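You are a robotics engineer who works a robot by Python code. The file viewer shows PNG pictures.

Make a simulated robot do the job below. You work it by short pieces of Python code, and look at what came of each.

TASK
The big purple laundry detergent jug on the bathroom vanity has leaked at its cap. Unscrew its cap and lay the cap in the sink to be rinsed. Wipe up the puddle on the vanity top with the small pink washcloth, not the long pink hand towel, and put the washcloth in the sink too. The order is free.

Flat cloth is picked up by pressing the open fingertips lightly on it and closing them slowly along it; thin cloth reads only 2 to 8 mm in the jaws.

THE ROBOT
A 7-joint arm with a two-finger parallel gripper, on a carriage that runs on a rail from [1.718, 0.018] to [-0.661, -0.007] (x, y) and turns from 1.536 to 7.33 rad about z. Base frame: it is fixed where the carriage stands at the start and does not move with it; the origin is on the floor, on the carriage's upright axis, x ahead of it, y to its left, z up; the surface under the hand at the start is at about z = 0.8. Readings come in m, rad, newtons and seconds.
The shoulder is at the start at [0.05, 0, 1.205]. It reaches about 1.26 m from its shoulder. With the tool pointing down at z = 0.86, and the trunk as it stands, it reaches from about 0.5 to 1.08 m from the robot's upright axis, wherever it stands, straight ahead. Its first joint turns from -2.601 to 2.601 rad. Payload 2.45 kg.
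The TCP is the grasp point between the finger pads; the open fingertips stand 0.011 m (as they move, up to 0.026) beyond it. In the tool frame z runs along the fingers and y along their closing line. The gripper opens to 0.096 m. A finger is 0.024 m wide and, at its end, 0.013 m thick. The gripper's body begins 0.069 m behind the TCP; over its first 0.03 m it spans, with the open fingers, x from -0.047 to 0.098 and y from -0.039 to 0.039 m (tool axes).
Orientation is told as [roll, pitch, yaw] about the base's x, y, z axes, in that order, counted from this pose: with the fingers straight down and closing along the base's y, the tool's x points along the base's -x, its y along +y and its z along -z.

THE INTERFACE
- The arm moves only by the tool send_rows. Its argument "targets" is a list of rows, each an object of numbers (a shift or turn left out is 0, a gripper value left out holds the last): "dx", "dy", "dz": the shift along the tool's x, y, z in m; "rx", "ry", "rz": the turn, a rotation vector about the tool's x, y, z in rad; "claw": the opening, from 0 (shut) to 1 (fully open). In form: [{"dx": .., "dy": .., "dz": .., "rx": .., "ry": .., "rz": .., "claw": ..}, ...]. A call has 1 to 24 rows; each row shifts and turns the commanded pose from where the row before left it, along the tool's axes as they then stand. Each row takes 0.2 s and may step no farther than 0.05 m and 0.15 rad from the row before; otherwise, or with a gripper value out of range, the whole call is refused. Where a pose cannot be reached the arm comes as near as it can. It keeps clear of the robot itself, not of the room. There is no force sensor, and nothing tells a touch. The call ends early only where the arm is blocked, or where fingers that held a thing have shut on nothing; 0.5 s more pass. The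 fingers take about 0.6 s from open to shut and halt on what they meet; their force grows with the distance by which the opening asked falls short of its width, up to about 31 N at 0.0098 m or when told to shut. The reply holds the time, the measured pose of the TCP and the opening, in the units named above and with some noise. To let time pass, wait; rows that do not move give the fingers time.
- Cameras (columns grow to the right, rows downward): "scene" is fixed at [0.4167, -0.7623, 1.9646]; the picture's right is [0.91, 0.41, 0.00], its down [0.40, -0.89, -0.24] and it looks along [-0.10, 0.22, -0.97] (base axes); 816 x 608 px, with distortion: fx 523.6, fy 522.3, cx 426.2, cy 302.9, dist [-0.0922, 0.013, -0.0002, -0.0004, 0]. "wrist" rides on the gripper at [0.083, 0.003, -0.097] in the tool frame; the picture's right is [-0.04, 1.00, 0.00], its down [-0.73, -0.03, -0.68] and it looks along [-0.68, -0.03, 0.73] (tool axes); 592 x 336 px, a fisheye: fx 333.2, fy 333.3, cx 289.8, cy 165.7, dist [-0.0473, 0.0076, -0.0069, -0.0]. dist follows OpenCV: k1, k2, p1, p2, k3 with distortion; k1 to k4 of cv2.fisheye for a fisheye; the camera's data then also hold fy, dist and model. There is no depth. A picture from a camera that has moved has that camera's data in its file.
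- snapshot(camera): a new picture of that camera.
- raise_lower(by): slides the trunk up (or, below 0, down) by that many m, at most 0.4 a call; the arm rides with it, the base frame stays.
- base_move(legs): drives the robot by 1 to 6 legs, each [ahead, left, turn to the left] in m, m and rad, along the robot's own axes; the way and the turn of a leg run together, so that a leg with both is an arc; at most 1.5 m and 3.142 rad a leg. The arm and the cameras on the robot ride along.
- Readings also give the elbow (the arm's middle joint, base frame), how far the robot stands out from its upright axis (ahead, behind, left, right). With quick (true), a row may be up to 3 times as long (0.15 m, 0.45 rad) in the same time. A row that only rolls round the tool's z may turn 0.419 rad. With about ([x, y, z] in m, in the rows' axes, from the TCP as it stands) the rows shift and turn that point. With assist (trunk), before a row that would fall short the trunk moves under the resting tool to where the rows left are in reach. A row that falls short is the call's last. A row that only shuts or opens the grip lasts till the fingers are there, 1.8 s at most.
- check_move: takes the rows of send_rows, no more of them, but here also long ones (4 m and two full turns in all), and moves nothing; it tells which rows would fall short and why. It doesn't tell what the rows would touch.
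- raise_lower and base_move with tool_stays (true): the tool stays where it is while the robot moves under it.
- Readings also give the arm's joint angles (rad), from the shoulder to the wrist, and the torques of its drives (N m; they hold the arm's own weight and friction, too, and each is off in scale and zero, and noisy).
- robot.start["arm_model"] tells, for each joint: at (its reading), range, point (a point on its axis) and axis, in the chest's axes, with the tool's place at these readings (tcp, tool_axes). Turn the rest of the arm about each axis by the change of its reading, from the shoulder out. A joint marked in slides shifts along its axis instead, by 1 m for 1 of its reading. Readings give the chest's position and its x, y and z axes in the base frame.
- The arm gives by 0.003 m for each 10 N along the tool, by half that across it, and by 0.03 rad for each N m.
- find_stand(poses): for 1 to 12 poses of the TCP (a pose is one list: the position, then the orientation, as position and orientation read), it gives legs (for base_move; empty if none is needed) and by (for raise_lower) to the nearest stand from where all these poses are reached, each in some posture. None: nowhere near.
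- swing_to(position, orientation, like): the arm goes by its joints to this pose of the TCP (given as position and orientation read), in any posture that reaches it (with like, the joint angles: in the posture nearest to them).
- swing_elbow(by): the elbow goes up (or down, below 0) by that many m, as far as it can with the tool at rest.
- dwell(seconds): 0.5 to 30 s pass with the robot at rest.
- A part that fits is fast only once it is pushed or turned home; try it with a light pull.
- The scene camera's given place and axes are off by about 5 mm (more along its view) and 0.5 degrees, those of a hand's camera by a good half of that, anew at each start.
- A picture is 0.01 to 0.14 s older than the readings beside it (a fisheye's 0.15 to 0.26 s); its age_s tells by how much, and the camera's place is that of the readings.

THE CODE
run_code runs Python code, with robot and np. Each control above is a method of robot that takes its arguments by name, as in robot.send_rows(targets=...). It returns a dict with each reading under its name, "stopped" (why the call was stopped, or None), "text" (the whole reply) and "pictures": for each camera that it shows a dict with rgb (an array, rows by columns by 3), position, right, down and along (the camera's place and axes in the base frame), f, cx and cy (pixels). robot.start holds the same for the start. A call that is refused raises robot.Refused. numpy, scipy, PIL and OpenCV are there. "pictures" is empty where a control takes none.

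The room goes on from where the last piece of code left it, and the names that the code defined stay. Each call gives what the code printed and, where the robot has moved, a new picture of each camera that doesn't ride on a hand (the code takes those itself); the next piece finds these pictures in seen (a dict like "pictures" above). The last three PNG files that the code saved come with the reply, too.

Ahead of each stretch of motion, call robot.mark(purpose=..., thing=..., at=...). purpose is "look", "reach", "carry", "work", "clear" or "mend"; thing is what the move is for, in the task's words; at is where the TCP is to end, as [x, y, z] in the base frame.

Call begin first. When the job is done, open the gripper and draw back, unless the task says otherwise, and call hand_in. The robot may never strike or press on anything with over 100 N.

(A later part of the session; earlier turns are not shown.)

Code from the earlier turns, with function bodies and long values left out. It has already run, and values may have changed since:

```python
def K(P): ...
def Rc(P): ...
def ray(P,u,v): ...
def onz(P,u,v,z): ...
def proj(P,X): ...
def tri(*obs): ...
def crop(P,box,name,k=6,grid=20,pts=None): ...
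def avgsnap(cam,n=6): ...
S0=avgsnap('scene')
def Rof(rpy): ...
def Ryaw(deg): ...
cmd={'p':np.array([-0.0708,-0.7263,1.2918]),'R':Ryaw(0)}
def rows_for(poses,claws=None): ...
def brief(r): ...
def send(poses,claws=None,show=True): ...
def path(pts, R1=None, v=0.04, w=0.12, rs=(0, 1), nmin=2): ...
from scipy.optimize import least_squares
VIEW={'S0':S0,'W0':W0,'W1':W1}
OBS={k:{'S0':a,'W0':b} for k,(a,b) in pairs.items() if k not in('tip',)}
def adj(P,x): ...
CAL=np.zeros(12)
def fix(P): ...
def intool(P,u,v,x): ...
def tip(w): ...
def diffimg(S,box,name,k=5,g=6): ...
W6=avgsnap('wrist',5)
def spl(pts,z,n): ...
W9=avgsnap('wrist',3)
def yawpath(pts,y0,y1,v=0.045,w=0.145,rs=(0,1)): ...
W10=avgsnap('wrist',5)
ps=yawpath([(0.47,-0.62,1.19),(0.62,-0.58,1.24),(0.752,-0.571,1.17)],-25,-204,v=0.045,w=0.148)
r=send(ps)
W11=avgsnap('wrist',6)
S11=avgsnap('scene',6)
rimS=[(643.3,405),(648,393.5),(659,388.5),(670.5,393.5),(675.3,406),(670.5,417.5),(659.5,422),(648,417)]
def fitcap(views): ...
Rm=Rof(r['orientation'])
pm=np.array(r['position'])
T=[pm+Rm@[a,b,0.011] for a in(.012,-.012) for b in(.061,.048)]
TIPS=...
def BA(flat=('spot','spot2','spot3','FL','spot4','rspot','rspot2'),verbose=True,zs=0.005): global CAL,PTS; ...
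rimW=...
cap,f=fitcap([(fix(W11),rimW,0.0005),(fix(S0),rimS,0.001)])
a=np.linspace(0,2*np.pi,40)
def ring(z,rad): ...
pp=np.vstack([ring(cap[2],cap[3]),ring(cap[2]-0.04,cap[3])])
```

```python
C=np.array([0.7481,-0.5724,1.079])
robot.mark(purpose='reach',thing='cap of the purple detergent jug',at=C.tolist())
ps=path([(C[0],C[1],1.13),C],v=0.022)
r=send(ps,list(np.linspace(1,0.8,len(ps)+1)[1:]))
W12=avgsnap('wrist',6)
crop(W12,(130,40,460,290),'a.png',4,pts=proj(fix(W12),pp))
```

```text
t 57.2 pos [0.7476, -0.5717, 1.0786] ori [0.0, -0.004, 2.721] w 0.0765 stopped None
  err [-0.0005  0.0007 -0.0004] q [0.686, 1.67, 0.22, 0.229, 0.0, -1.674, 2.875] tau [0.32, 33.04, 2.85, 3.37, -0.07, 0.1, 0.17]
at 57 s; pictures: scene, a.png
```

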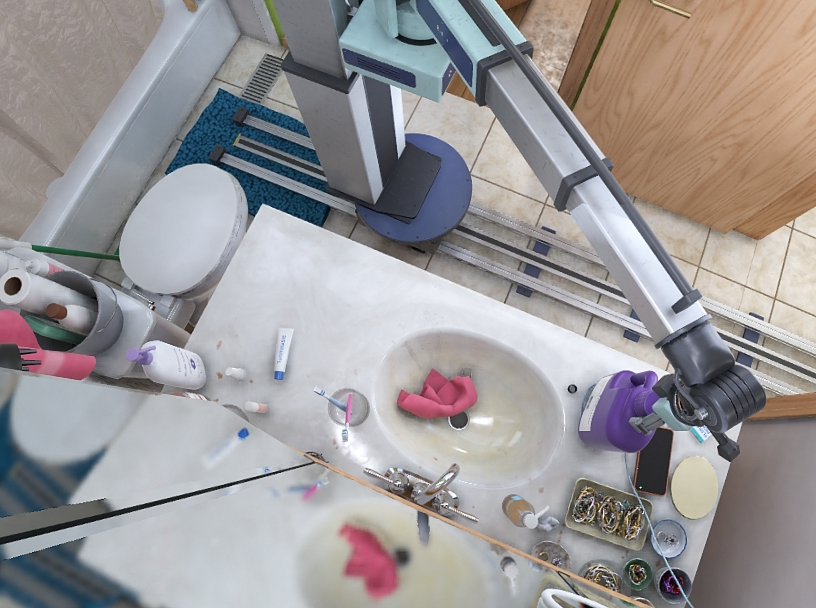

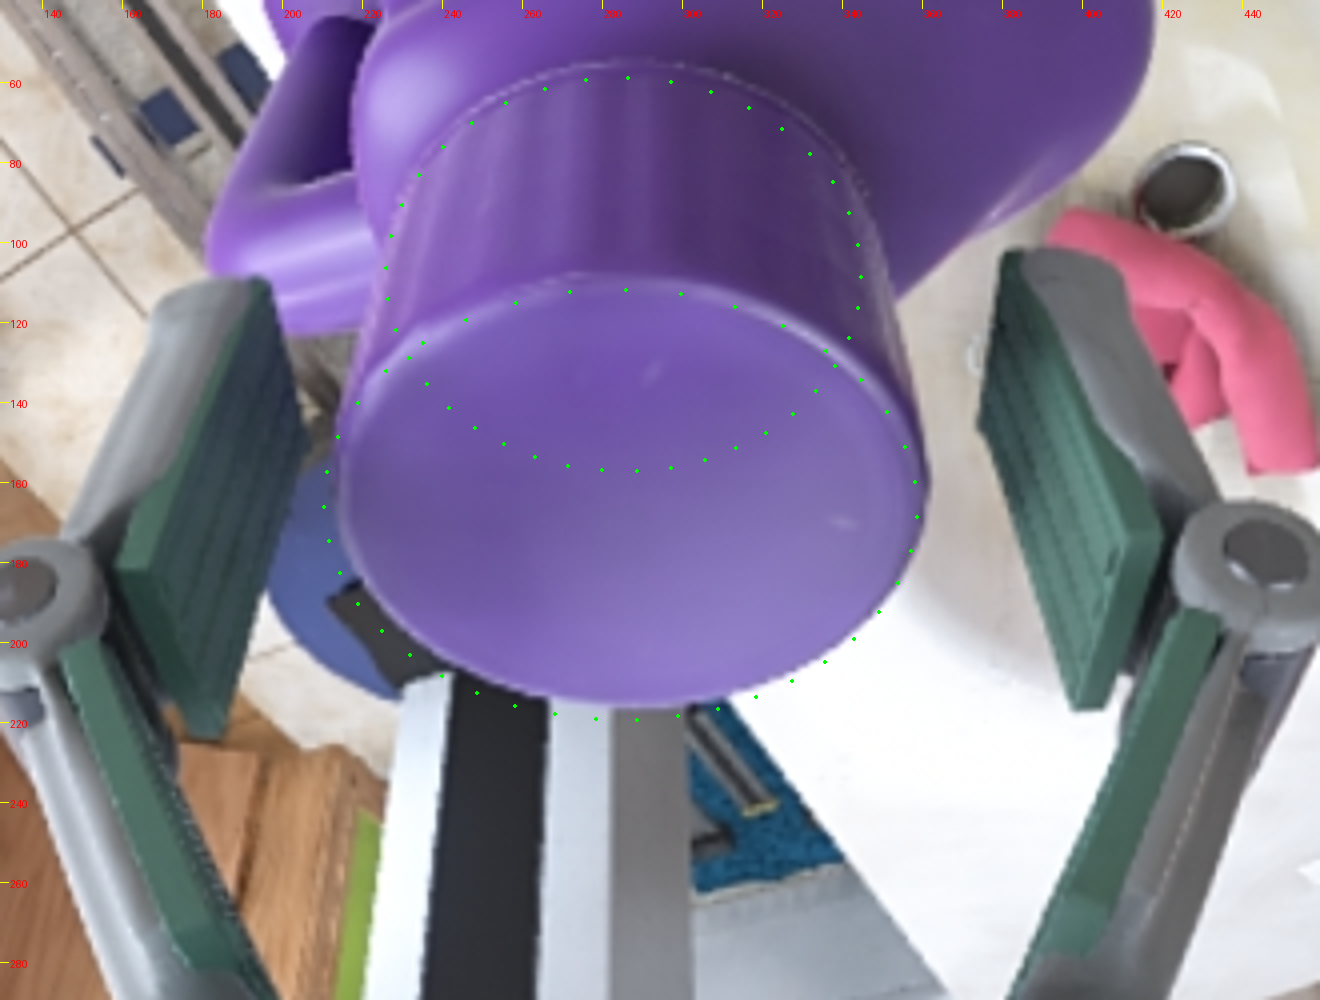

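```python
robot.mark(purpose='work',thing='cap of the purple detergent jug',at=C.tolist())
r=send([(C,cmd['R'])],[0.0])
Cd=C-[0,0,0.004]
r=send([(C-[0,0,0.003],Ryaw(-204))]+[(Cd,Ryaw(y)) for y in (-202,-198,-193,-189)])
W13=avgsnap('wrist',3);S13=avgsnap('scene',4)
crop(W13,(0,0,592,336),'a.png',2)
JP=[(578.5,430.3),(590.2,430.3),(613,374),(602,377.5),(649,370),(609,389)]
crop(S13,(560,340,720,480),'b.png',7,pts=JP)
```

```text
t 58.3 pos [0.7476, -0.5714, 1.0791] ori [0.0, -0.004, 2.723] w 0.0579 stopped None
  err [-0.0005  0.001   0.0001] q [0.686, 1.67, 0.22, 0.229, 0.0, -1.674, 2.875] tau [0.58, 33.1, 2.75, 3.61, -0.17, -0.03, 0.23]
t 59.7 pos [0.7476, -0.5734, 1.0792] ori [0.003, -0.006, 2.953] w 0.0579 stopped None
  err [-0.0005 -0.001   0.0042] q [0.688, 1.67, 0.22, 0.229, -0.005, -1.672, 2.642] tau [0.13, 25.03, 2.68, 3.41, 0.53, 0.1, -0.59]
at 60 s; pictures: scene, a.png, b.png
```

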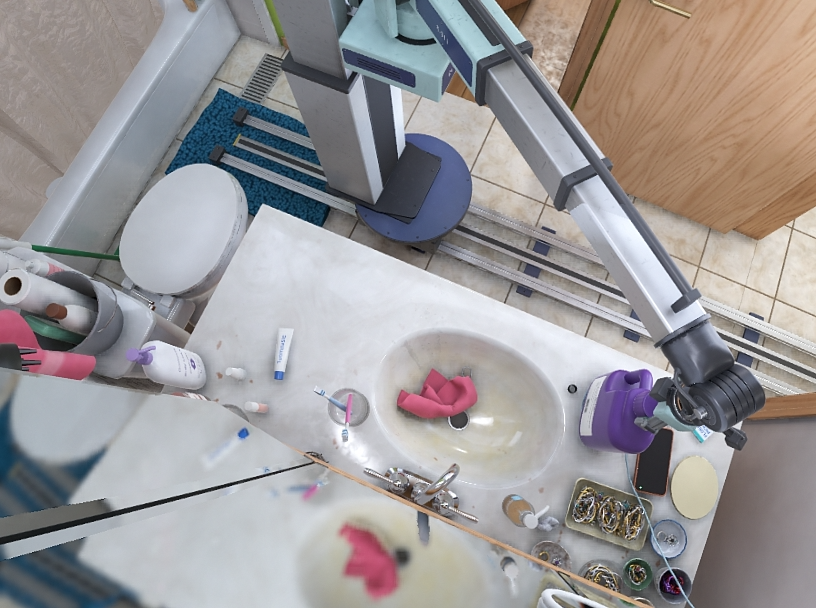

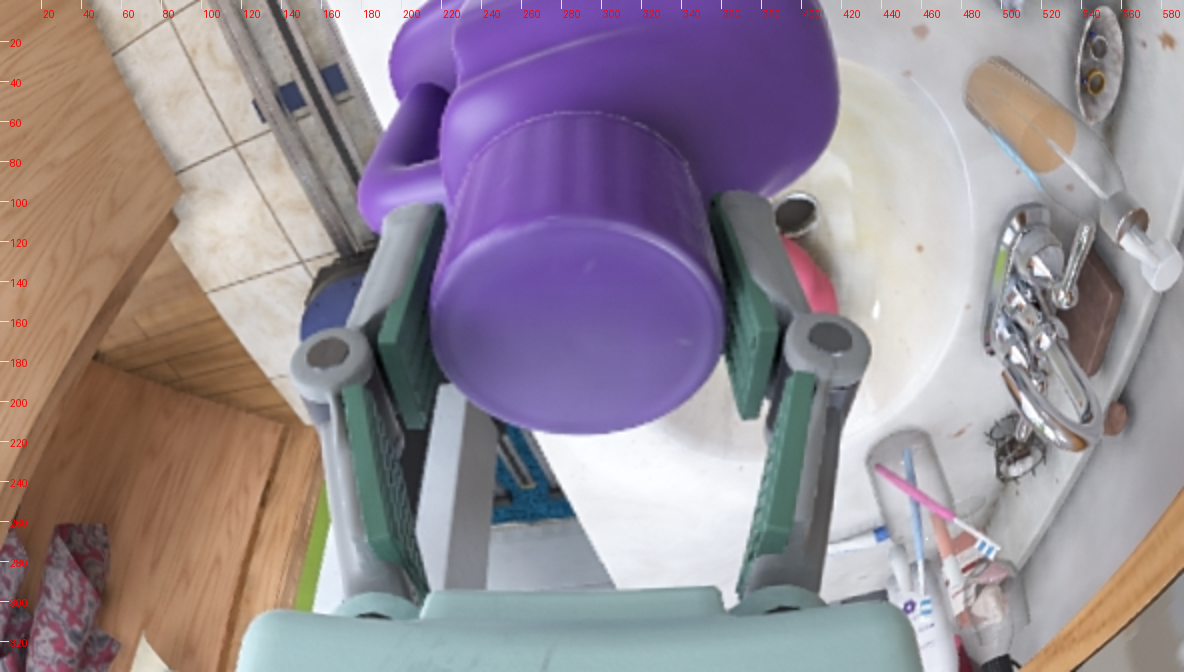

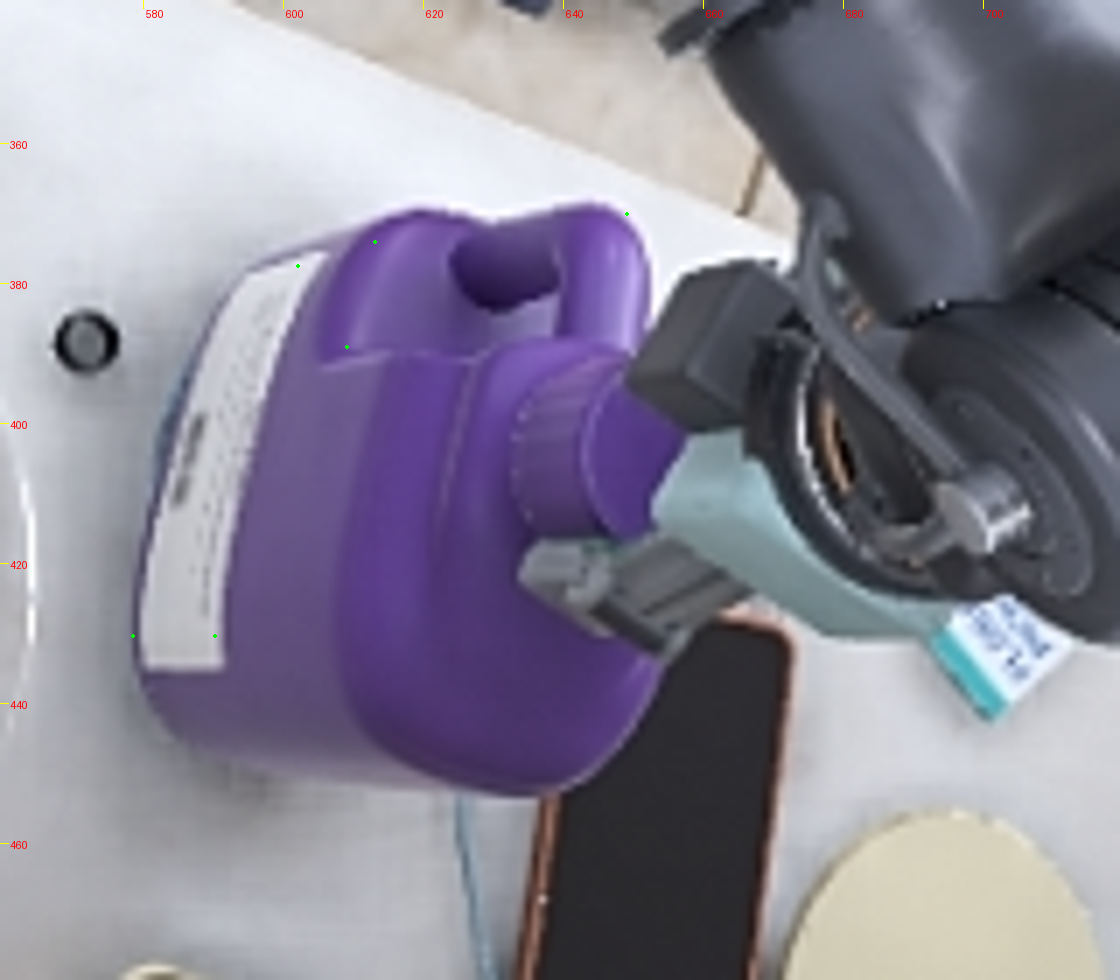

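```python
def jugang(S,a,b):
    A=onz(fix(S),*a,0.897);B=onz(fix(S),*b,0.897);return np.degrees(np.arctan2(*(B-A)[[1,0]])),(A+B)/2
print(jugang(S0,(590.2,430.3),(613,374)),jugang(S13,(591.5,435),(606,375.6)))
Cd=C-[0,0,0.010]
r=send([(C-[0,0,0.008],Ryaw(-189)),(Cd,Ryaw(-189))]+[(Cd,Ryaw(y)) for y in (-187,-184,-181)])
W14=avgsnap('wrist',3);S14=avgsnap('scene',4)
crop(W14,(0,0,592,336),'a.png',2)
JP2=[(580,435),(591.5,435),(606,375.6),(595,378.5)]
crop(S14,(560,340,720,480),'b.png',7,pts=JP2)
```

```text
(np.float64(88.23014908255477), array([ 0.7083, -0.5705,  0.897 ])) (np.float64(96.50081670215943), array([ 0.705 , -0.5788,  0.897 ]))
t 61.2 pos [0.7475, -0.5731, 1.0787] ori [0.004, -0.001, 3.103] w 0.0577 stopped None
  err [-0.0006 -0.0007  0.0097] q [0.688, 1.669, 0.218, 0.229, -0.003, -1.667, 2.492] tau [-0.62, 14.53, 0.93, 0.48, 0.51, -0.14, -0.42]
at 61 s; pictures: scene, a.png, b.png
```

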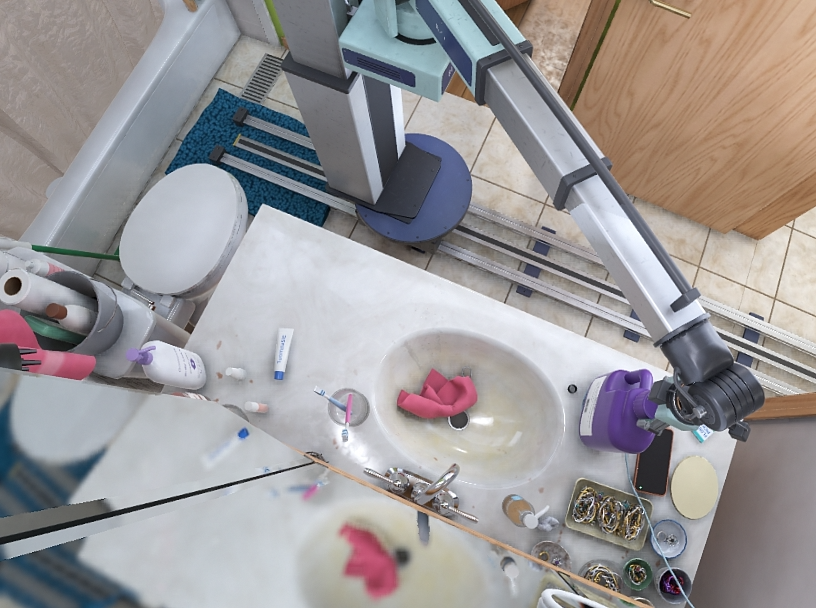

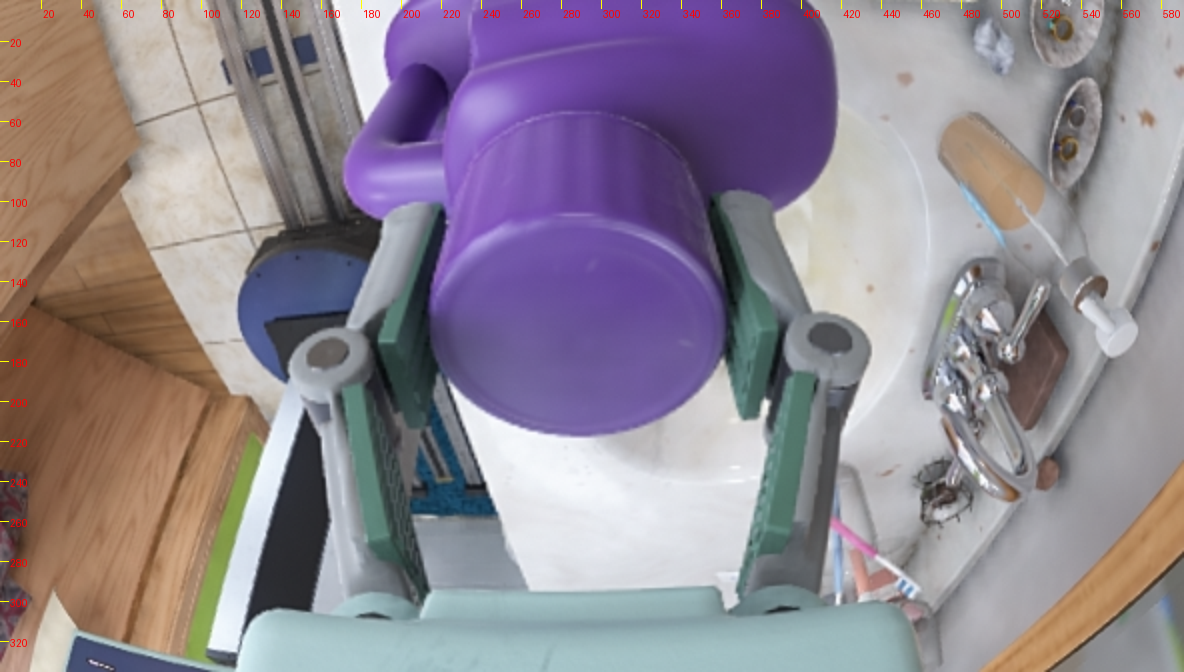

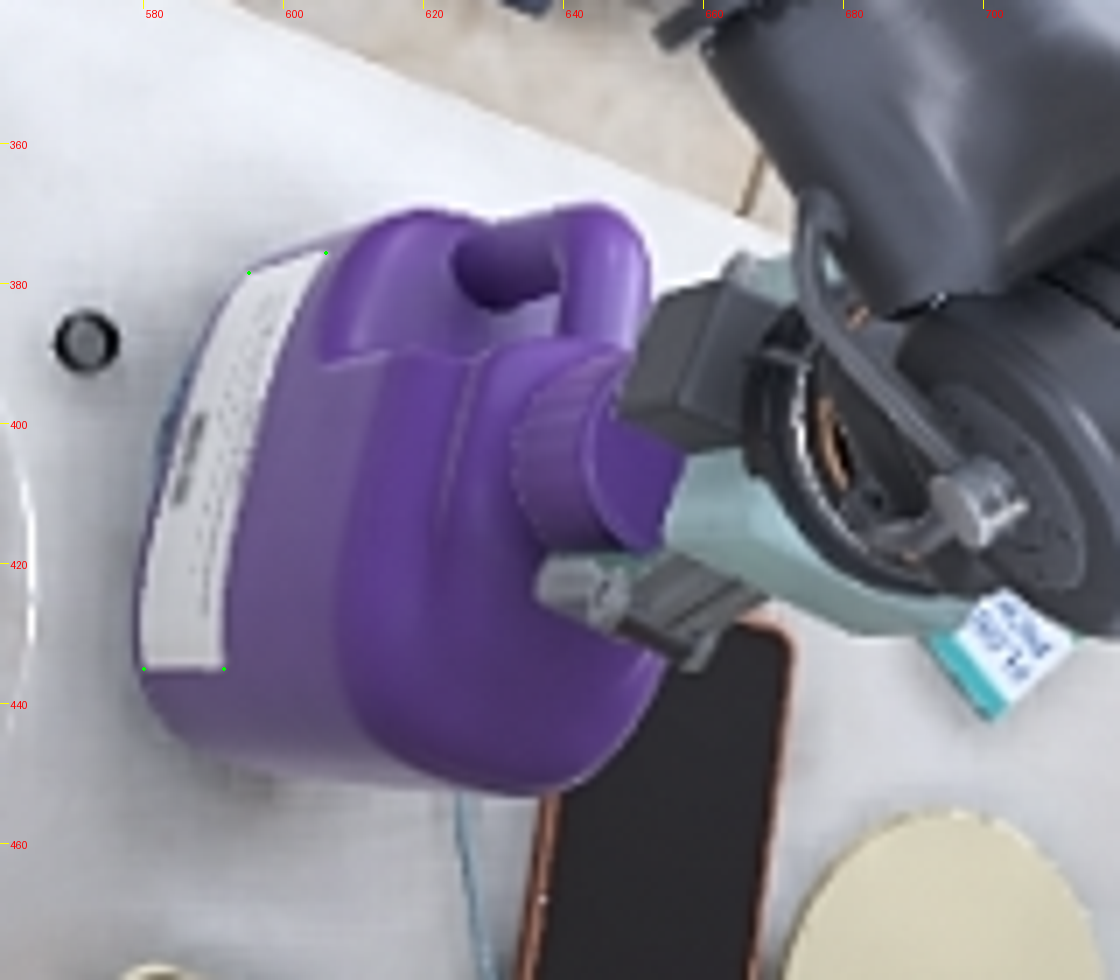

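```python
ys=[-177,-171,-164,-156,-148,-140,-132,-124,-116,-108,-100,-92]
dz=np.interp(ys,[-160,-92],[-0.010,-0.002])
r=send([(C+[0,0,d],Ryaw(y)) for y,d in zip(ys,dz)])
W15=avgsnap('wrist',3);S15=avgsnap('scene',4)
crop(W15,(0,0,592,336),'a.png',2)
crop(S15,(560,340,720,480),'b.png',7,pts=JP2)
```

```text
t 64.0 pos [0.7467, -0.573, 1.0779] ori [-0.015, 0.005, -1.611] w 0.0577 stopped None
  err [-0.0014 -0.0006  0.0009] q [0.686, 1.67, 0.222, 0.229, -0.007, -1.686, 0.927] tau [-0.79, 28.01, 2.76, 2.79, 0.72, 0.48, 0.08]
at 64 s; pictures: scene, a.png, b.png
```

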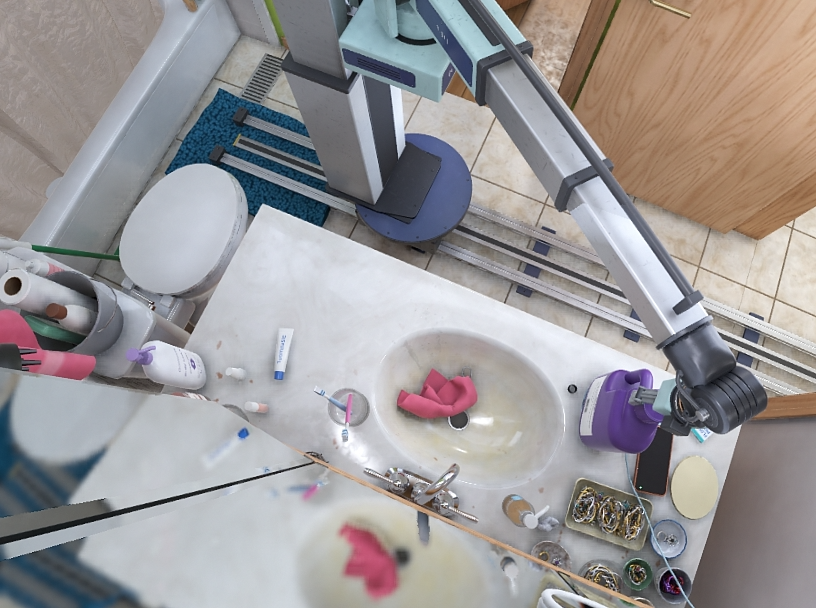

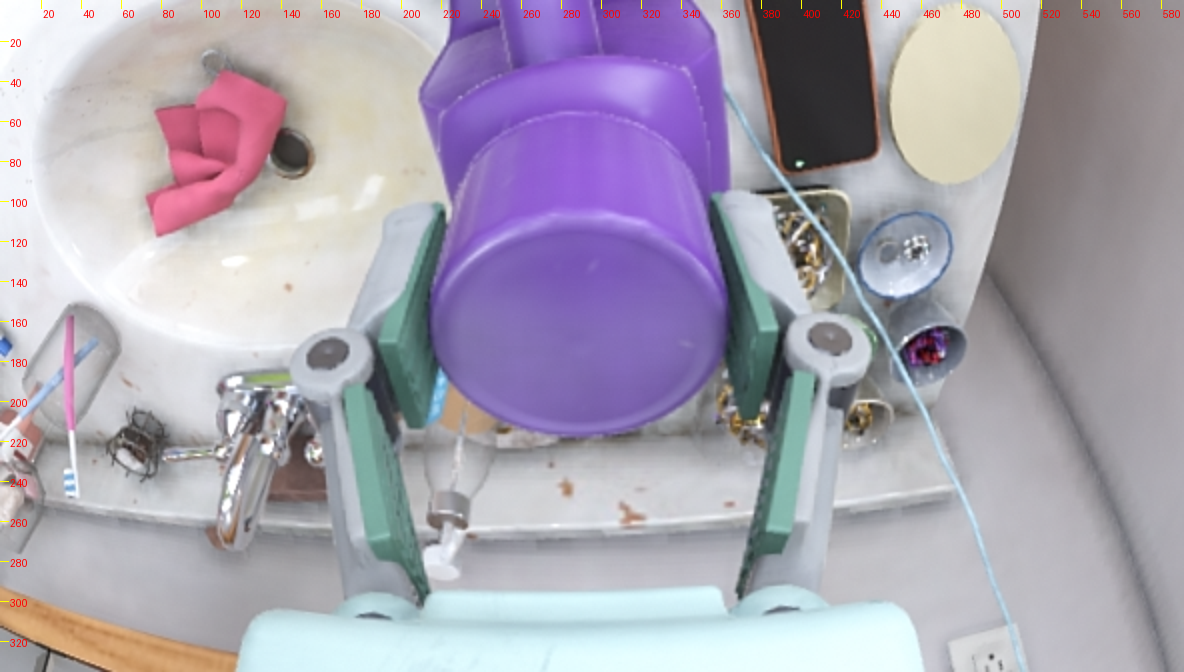

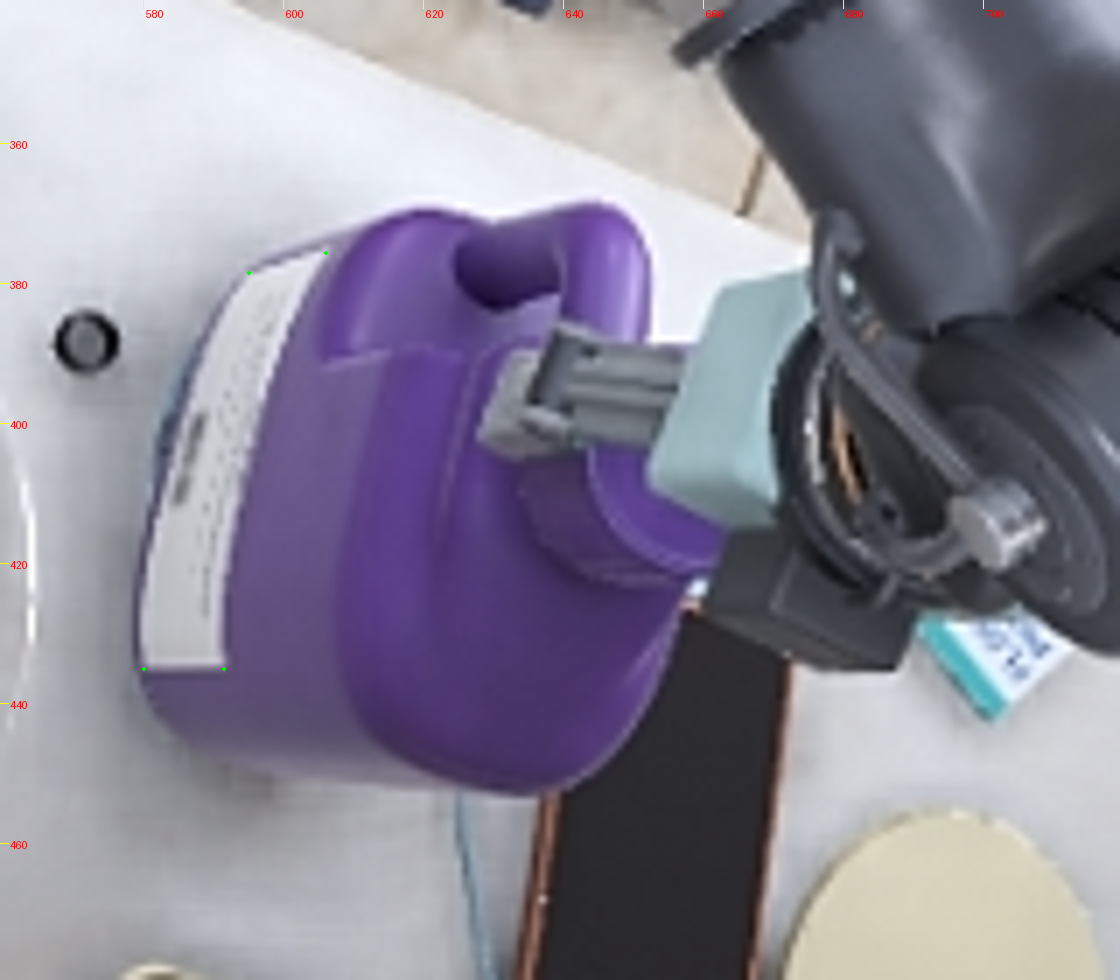

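```python
ps=[];y=-92;d=-0.002
for i in range(24):
    if i%2==1: y+=8.3; d+=0.0065/12
    else: y+=10.1
    ps.append((C+[0,0,d],Ryaw(y)))
print(y,d)
r=send(ps)
W16=avgsnap('wrist',3);S16=avgsnap('scene',4)
crop(W16,(0,0,592,336),'a.png',2)
crop(S16,(560,340,720,480),'b.png',7,pts=JP2)
```

```text
128.79999999999998 0.0045000000000000005
t 69.4 pos [0.7471, -0.5724, 1.0816] ori [0.003, -0.002, 2.25] w 0.0577 stopped None
  err [-0.001   0.     -0.0019] q [0.686, 1.674, 0.22, 0.227, -0.003, -1.676, -2.934] tau [0.64, 33.23, 3.5, 3.81, 0.05, 0.06, 0.15]
at 69 s; pictures: scene, a.png, b.png
```

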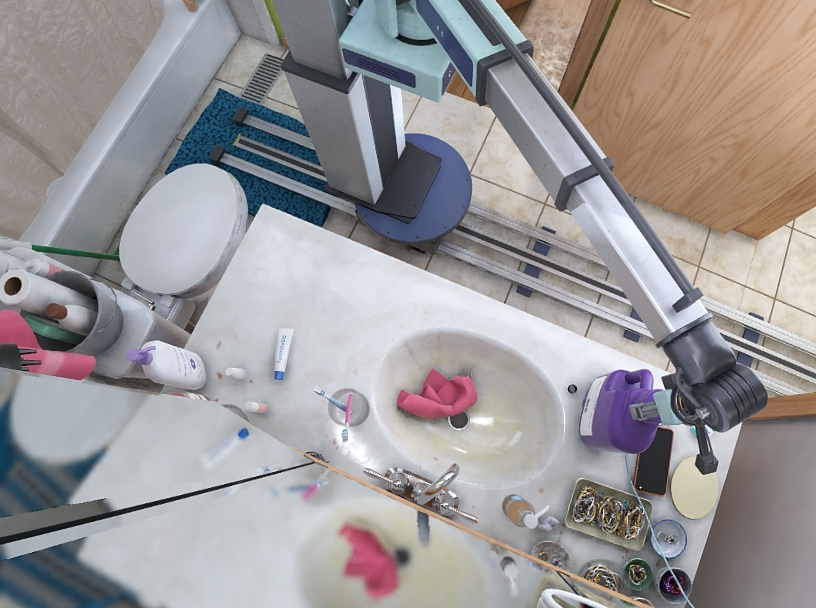

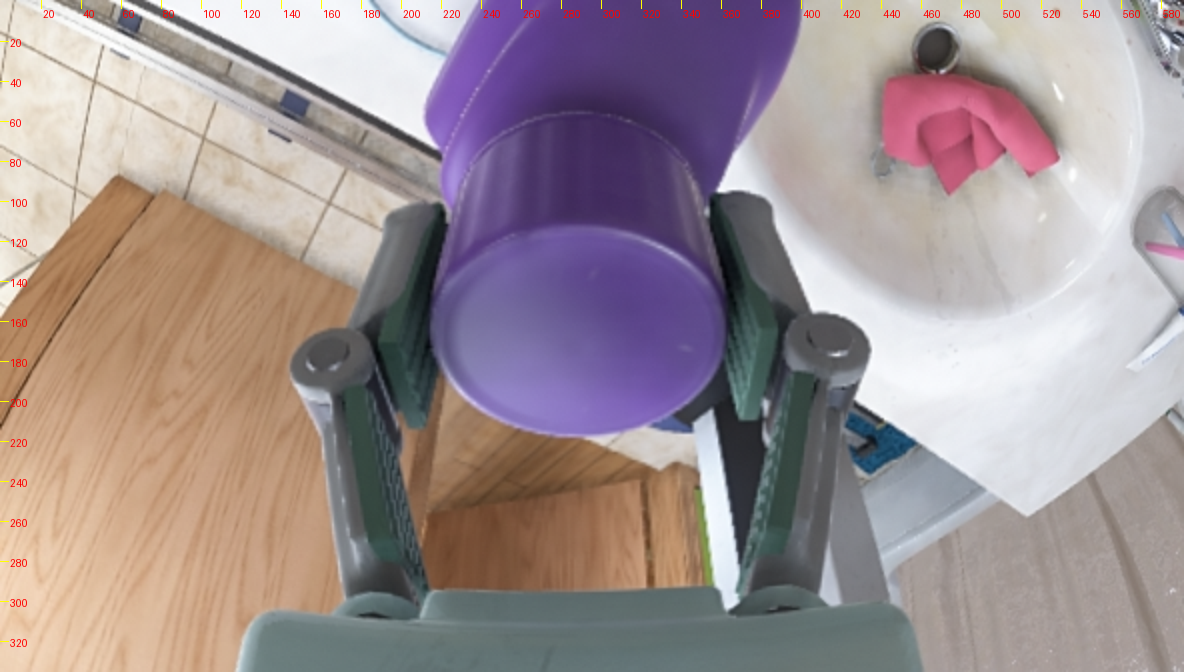

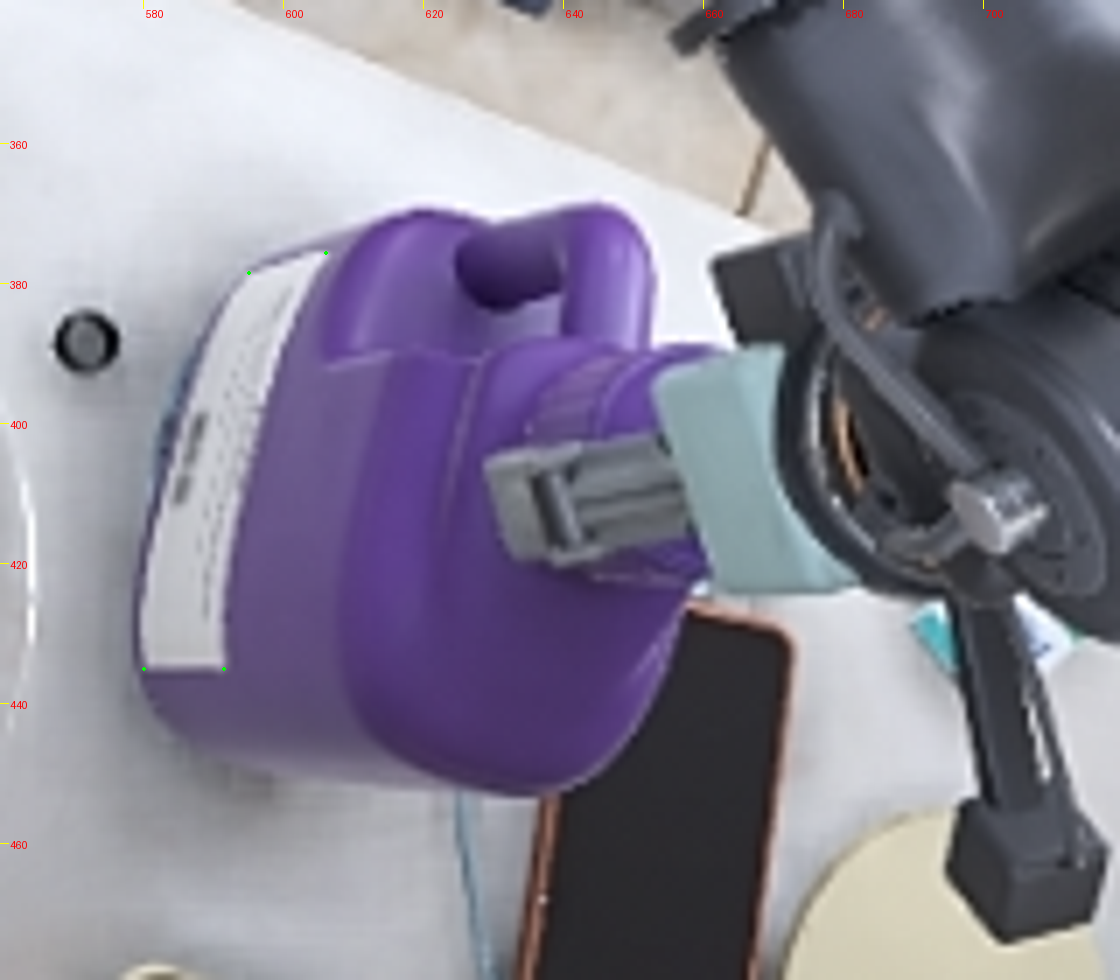

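```python
r=send([(C+[0,0,0.0065],Ryaw(130)),(C+[0,0,0.0085],Ryaw(131))])
W17=avgsnap('wrist',3)
print(W17['position']-W16['position'])
crop(W17,(0,0,592,336),'a.png',2)
```

```text
t 70.2 pos [0.7472, -0.5725, 1.0855] ori [-0.004, 0.002, 2.284] w 0.0577 stopped None
  err [-0.0009 -0.0001 -0.002 ] q [0.688, 1.679, 0.22, 0.227, 0.003, -1.677, -2.971] tau [0.63, 33.78, 3.38, 4.84, 0.07, 0.17, 0.13]
[0.0009 0.0029 0.0036]
at 70 s; pictures: scene, a.png
```

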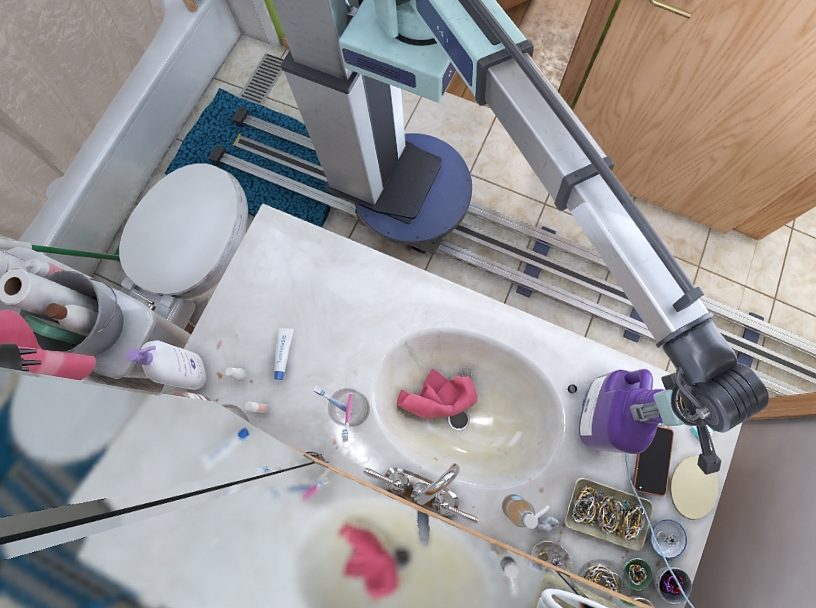

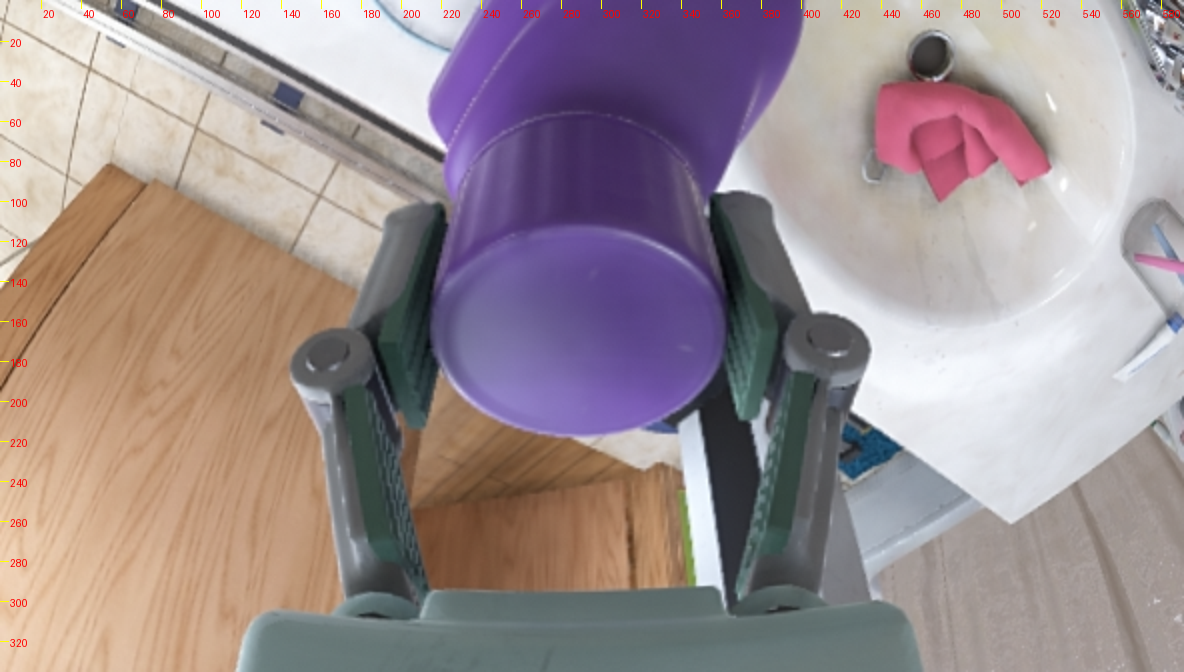

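```python
D=np.array([0.528,-0.692,0.712])
robot.mark(purpose='carry',thing='cap of the purple detergent jug',at=D.tolist())
r=send(path([C+[0,0,0.062]],v=0.016))
W18=avgsnap('wrist',2);S18=avgsnap('scene',3)
crop(W18,(0,0,592,336),'a.png',2); crop(S18,(560,340,720,480),'b.png',7,pts=JP2)
ps=yawpath([(0.70,-0.58,1.20),(0.50,-0.64,1.20),(0.528,-0.685,0.98),(D[0],D[1],0.745)],131,10,v=0.04,w=0.145,rs=(0,0.68)); print(len(ps))
for p,R in ps: print(p,np.degrees(np.arctan2(-R[1,0],-R[0,0])).round(), (p+R@[0.098,0,-0.09]), np.round(np.arctan2(-p[1],p[0]-0.05)+np.arctan2(-R[1,0],-R[0,0]),3))
```

```text
t 72.1 pos [0.7474, -0.5718, 1.1407] ori [-0.004, 0.002, 2.284] w 0.058 stopped None
  err [-0.0007  0.0006 -0.0003] q [0.688, 1.738, 0.223, 0.23, 0.003, -1.737, -2.971] tau [0.33, 33.31, 4.78, 6.53, -0.09, 0.05, 0.23]
24
[ 0.7463 -0.5727  1.1431] 128.0 [ 0.8073 -0.6494  1.2331] 2.931
[ 0.7404 -0.5738  1.1487] 121.0 [ 0.7913 -0.6576  1.2387] 2.81
[ 0.7293 -0.5763  1.1564] 113.0 [ 0.7676 -0.6665  1.2464] 2.676
[ 0.7123 -0.5807  1.1639] 105.0 [ 0.7373 -0.6755  1.2539] 2.548
[ 0.6891 -0.5875  1.169 ] 97.0 [ 0.7003 -0.6848  1.259 ] 2.428
[ 0.6605 -0.5969  1.1688] 88.0 [ 0.6576 -0.6949  1.2588] 2.315
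[ 0.6307 -0.6082  1.1608] 80.0 [ 0.6138 -0.7047  1.2508] 2.206
[ 0.6042 -0.6197  1.1453] 72.0 [ 0.5736 -0.7128  1.2353] 2.095
[ 0.5821 -0.6308  1.1236] 64.0 [ 0.5385 -0.7186  1.2136] 1.98
[ 0.565  -0.641   1.0974] 55.0 [ 0.5092 -0.7216  1.1874] 1.86
[ 0.5521 -0.65    1.0685] 47.0 [ 0.4854 -0.7218  1.1585] 1.735
[ 0.5429 -0.6578  1.0379] 39.0 [ 0.4666 -0.7193  1.1279] 1.606
[ 0.5364 -0.6646  1.0063] 31.0 [ 0.4521 -0.7146  1.0963] 1.474
[ 0.5321 -0.6705  0.9742] 22.0 [ 0.4415 -0.7078  1.0642] 1.338
[ 0.5294 -0.6756  0.9418] 14.0 [ 0.4345 -0.6999  1.0318] 1.205
[ 0.5279 -0.6799  0.9092] 10.0 [ 0.4315 -0.6973  0.9992] 1.137
[ 0.5273 -0.6835  0.8764] 10.0 [ 0.4308 -0.7005  0.9664] 1.136
[ 0.5272 -0.6865  0.8436] 10.0 [ 0.4307 -0.7035  0.9336] 1.138
[ 0.5275 -0.6887  0.8135] 10.0 [ 0.431  -0.7057  0.9035] 1.139
[ 0.5277 -0.6902  0.7889] 10.0 [ 0.4312 -0.7072  0.8789] 1.14
[ 0.5279 -0.6911  0.7697] 10.0 [ 0.4314 -0.7081  0.8597] 1.14
[ 0.528  -0.6916  0.756 ] 10.0 [ 0.4315 -0.7087  0.846 ] 1.141
[ 0.528  -0.6919  0.7477] 10.0 [ 0.4315 -0.7089  0.8377] 1.141
[ 0.528 -0.692  0.745] 10.0 [ 0.4315 -0.709   0.835 ] 1.141
at 72 s; pictures: scene, a.png, b.png
```

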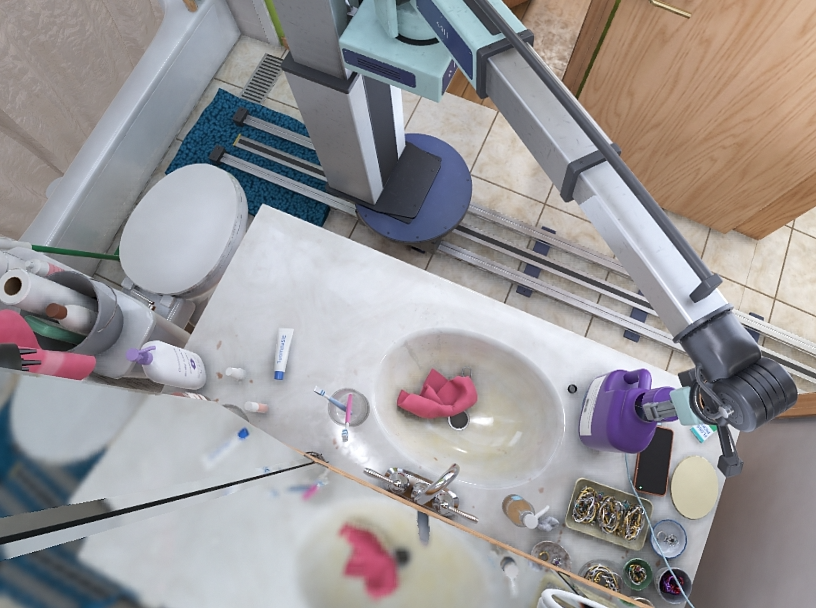

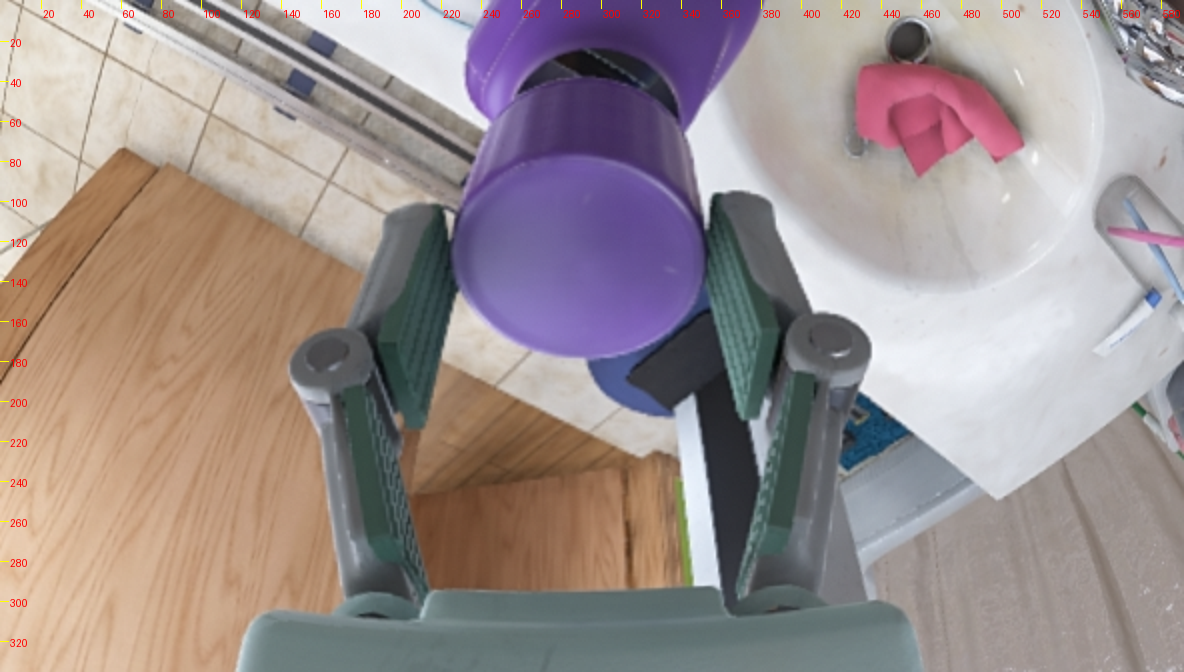

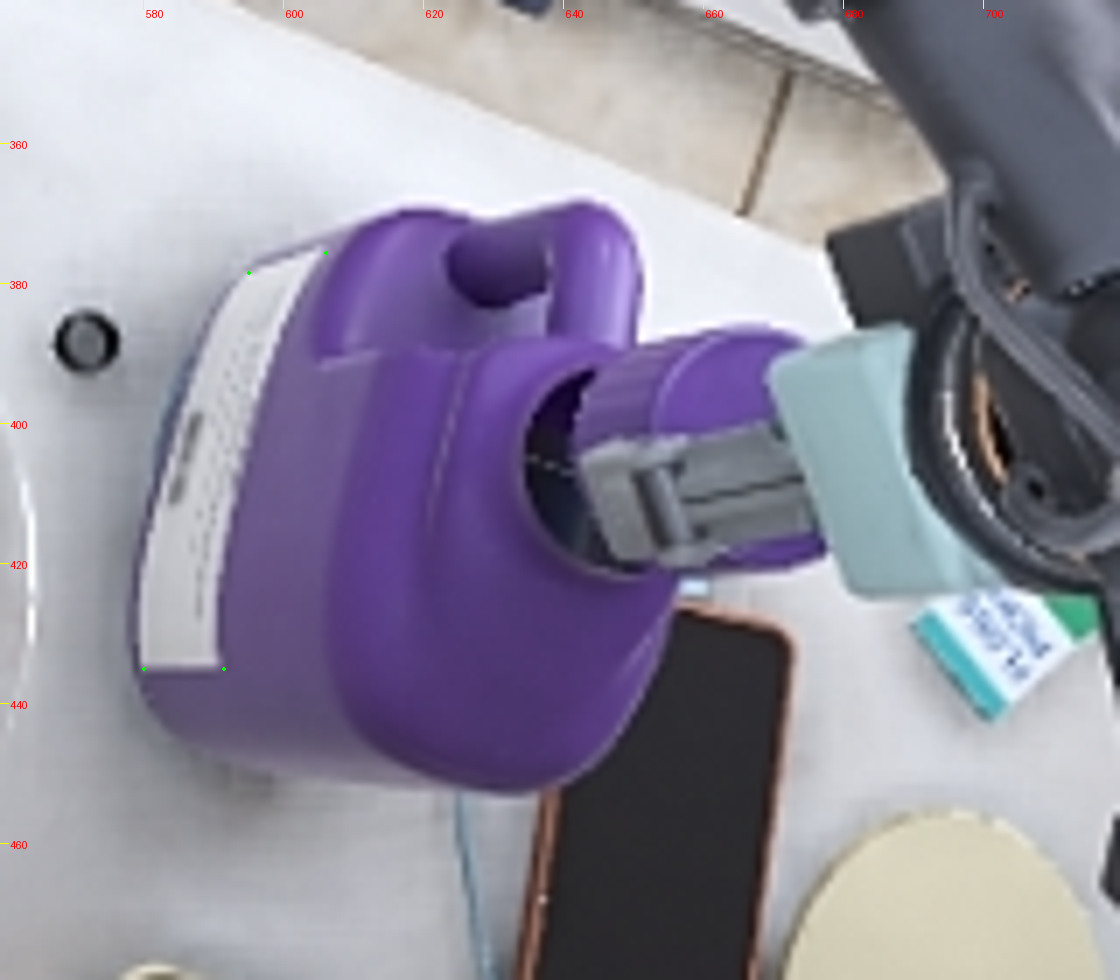

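```python
W19=avgsnap('wrist',6);S19=avgsnap('scene',6)
Rm=Rof(r['orientation']); pm=np.array(r['position'])
rim2=[(225.5,128),(233,100),(258,80),(288,75.5),(322,82),(345,101),(352.5,125),(343,154),(318,173),(290,177.5),(259,172),(236,155)]
def res(x): return [np.linalg.norm(onz(fix(W19),*p,x[2])[:2]-x[:2])-0.0275 for p in rim2]
s=least_squares(res,[0.75,-0.57,1.12]);print(s.x,s.x-pm,np.round(s.fun,4))
pp=np.vstack([np.c_[s.x[0]+0.0275*np.cos(a),s.x[1]+0.0275*np.sin(a),np.full(40,s.x[2]-h)] for h in (0,0.04)])
crop(W19,(190,0,390,200),'a.png',5,pts=proj(fix(W19),pp)); crop(S19,(560,340,720,480),'b.png',7,pts=JP2)
diffimg(S19,(330,200,816,608),'c.png',3,4)
```

```text
[ 0.7454 -0.5716  1.1238] [-0.002   0.0002 -0.0169] [-0.0003  0.0002  0.0004 -0.0004  0.      0.0001 -0.0002 -0.0001  0.0004
 -0.0002  0.0001 -0.0001]
at 72 s; pictures: a.png, b.png, c.png
```

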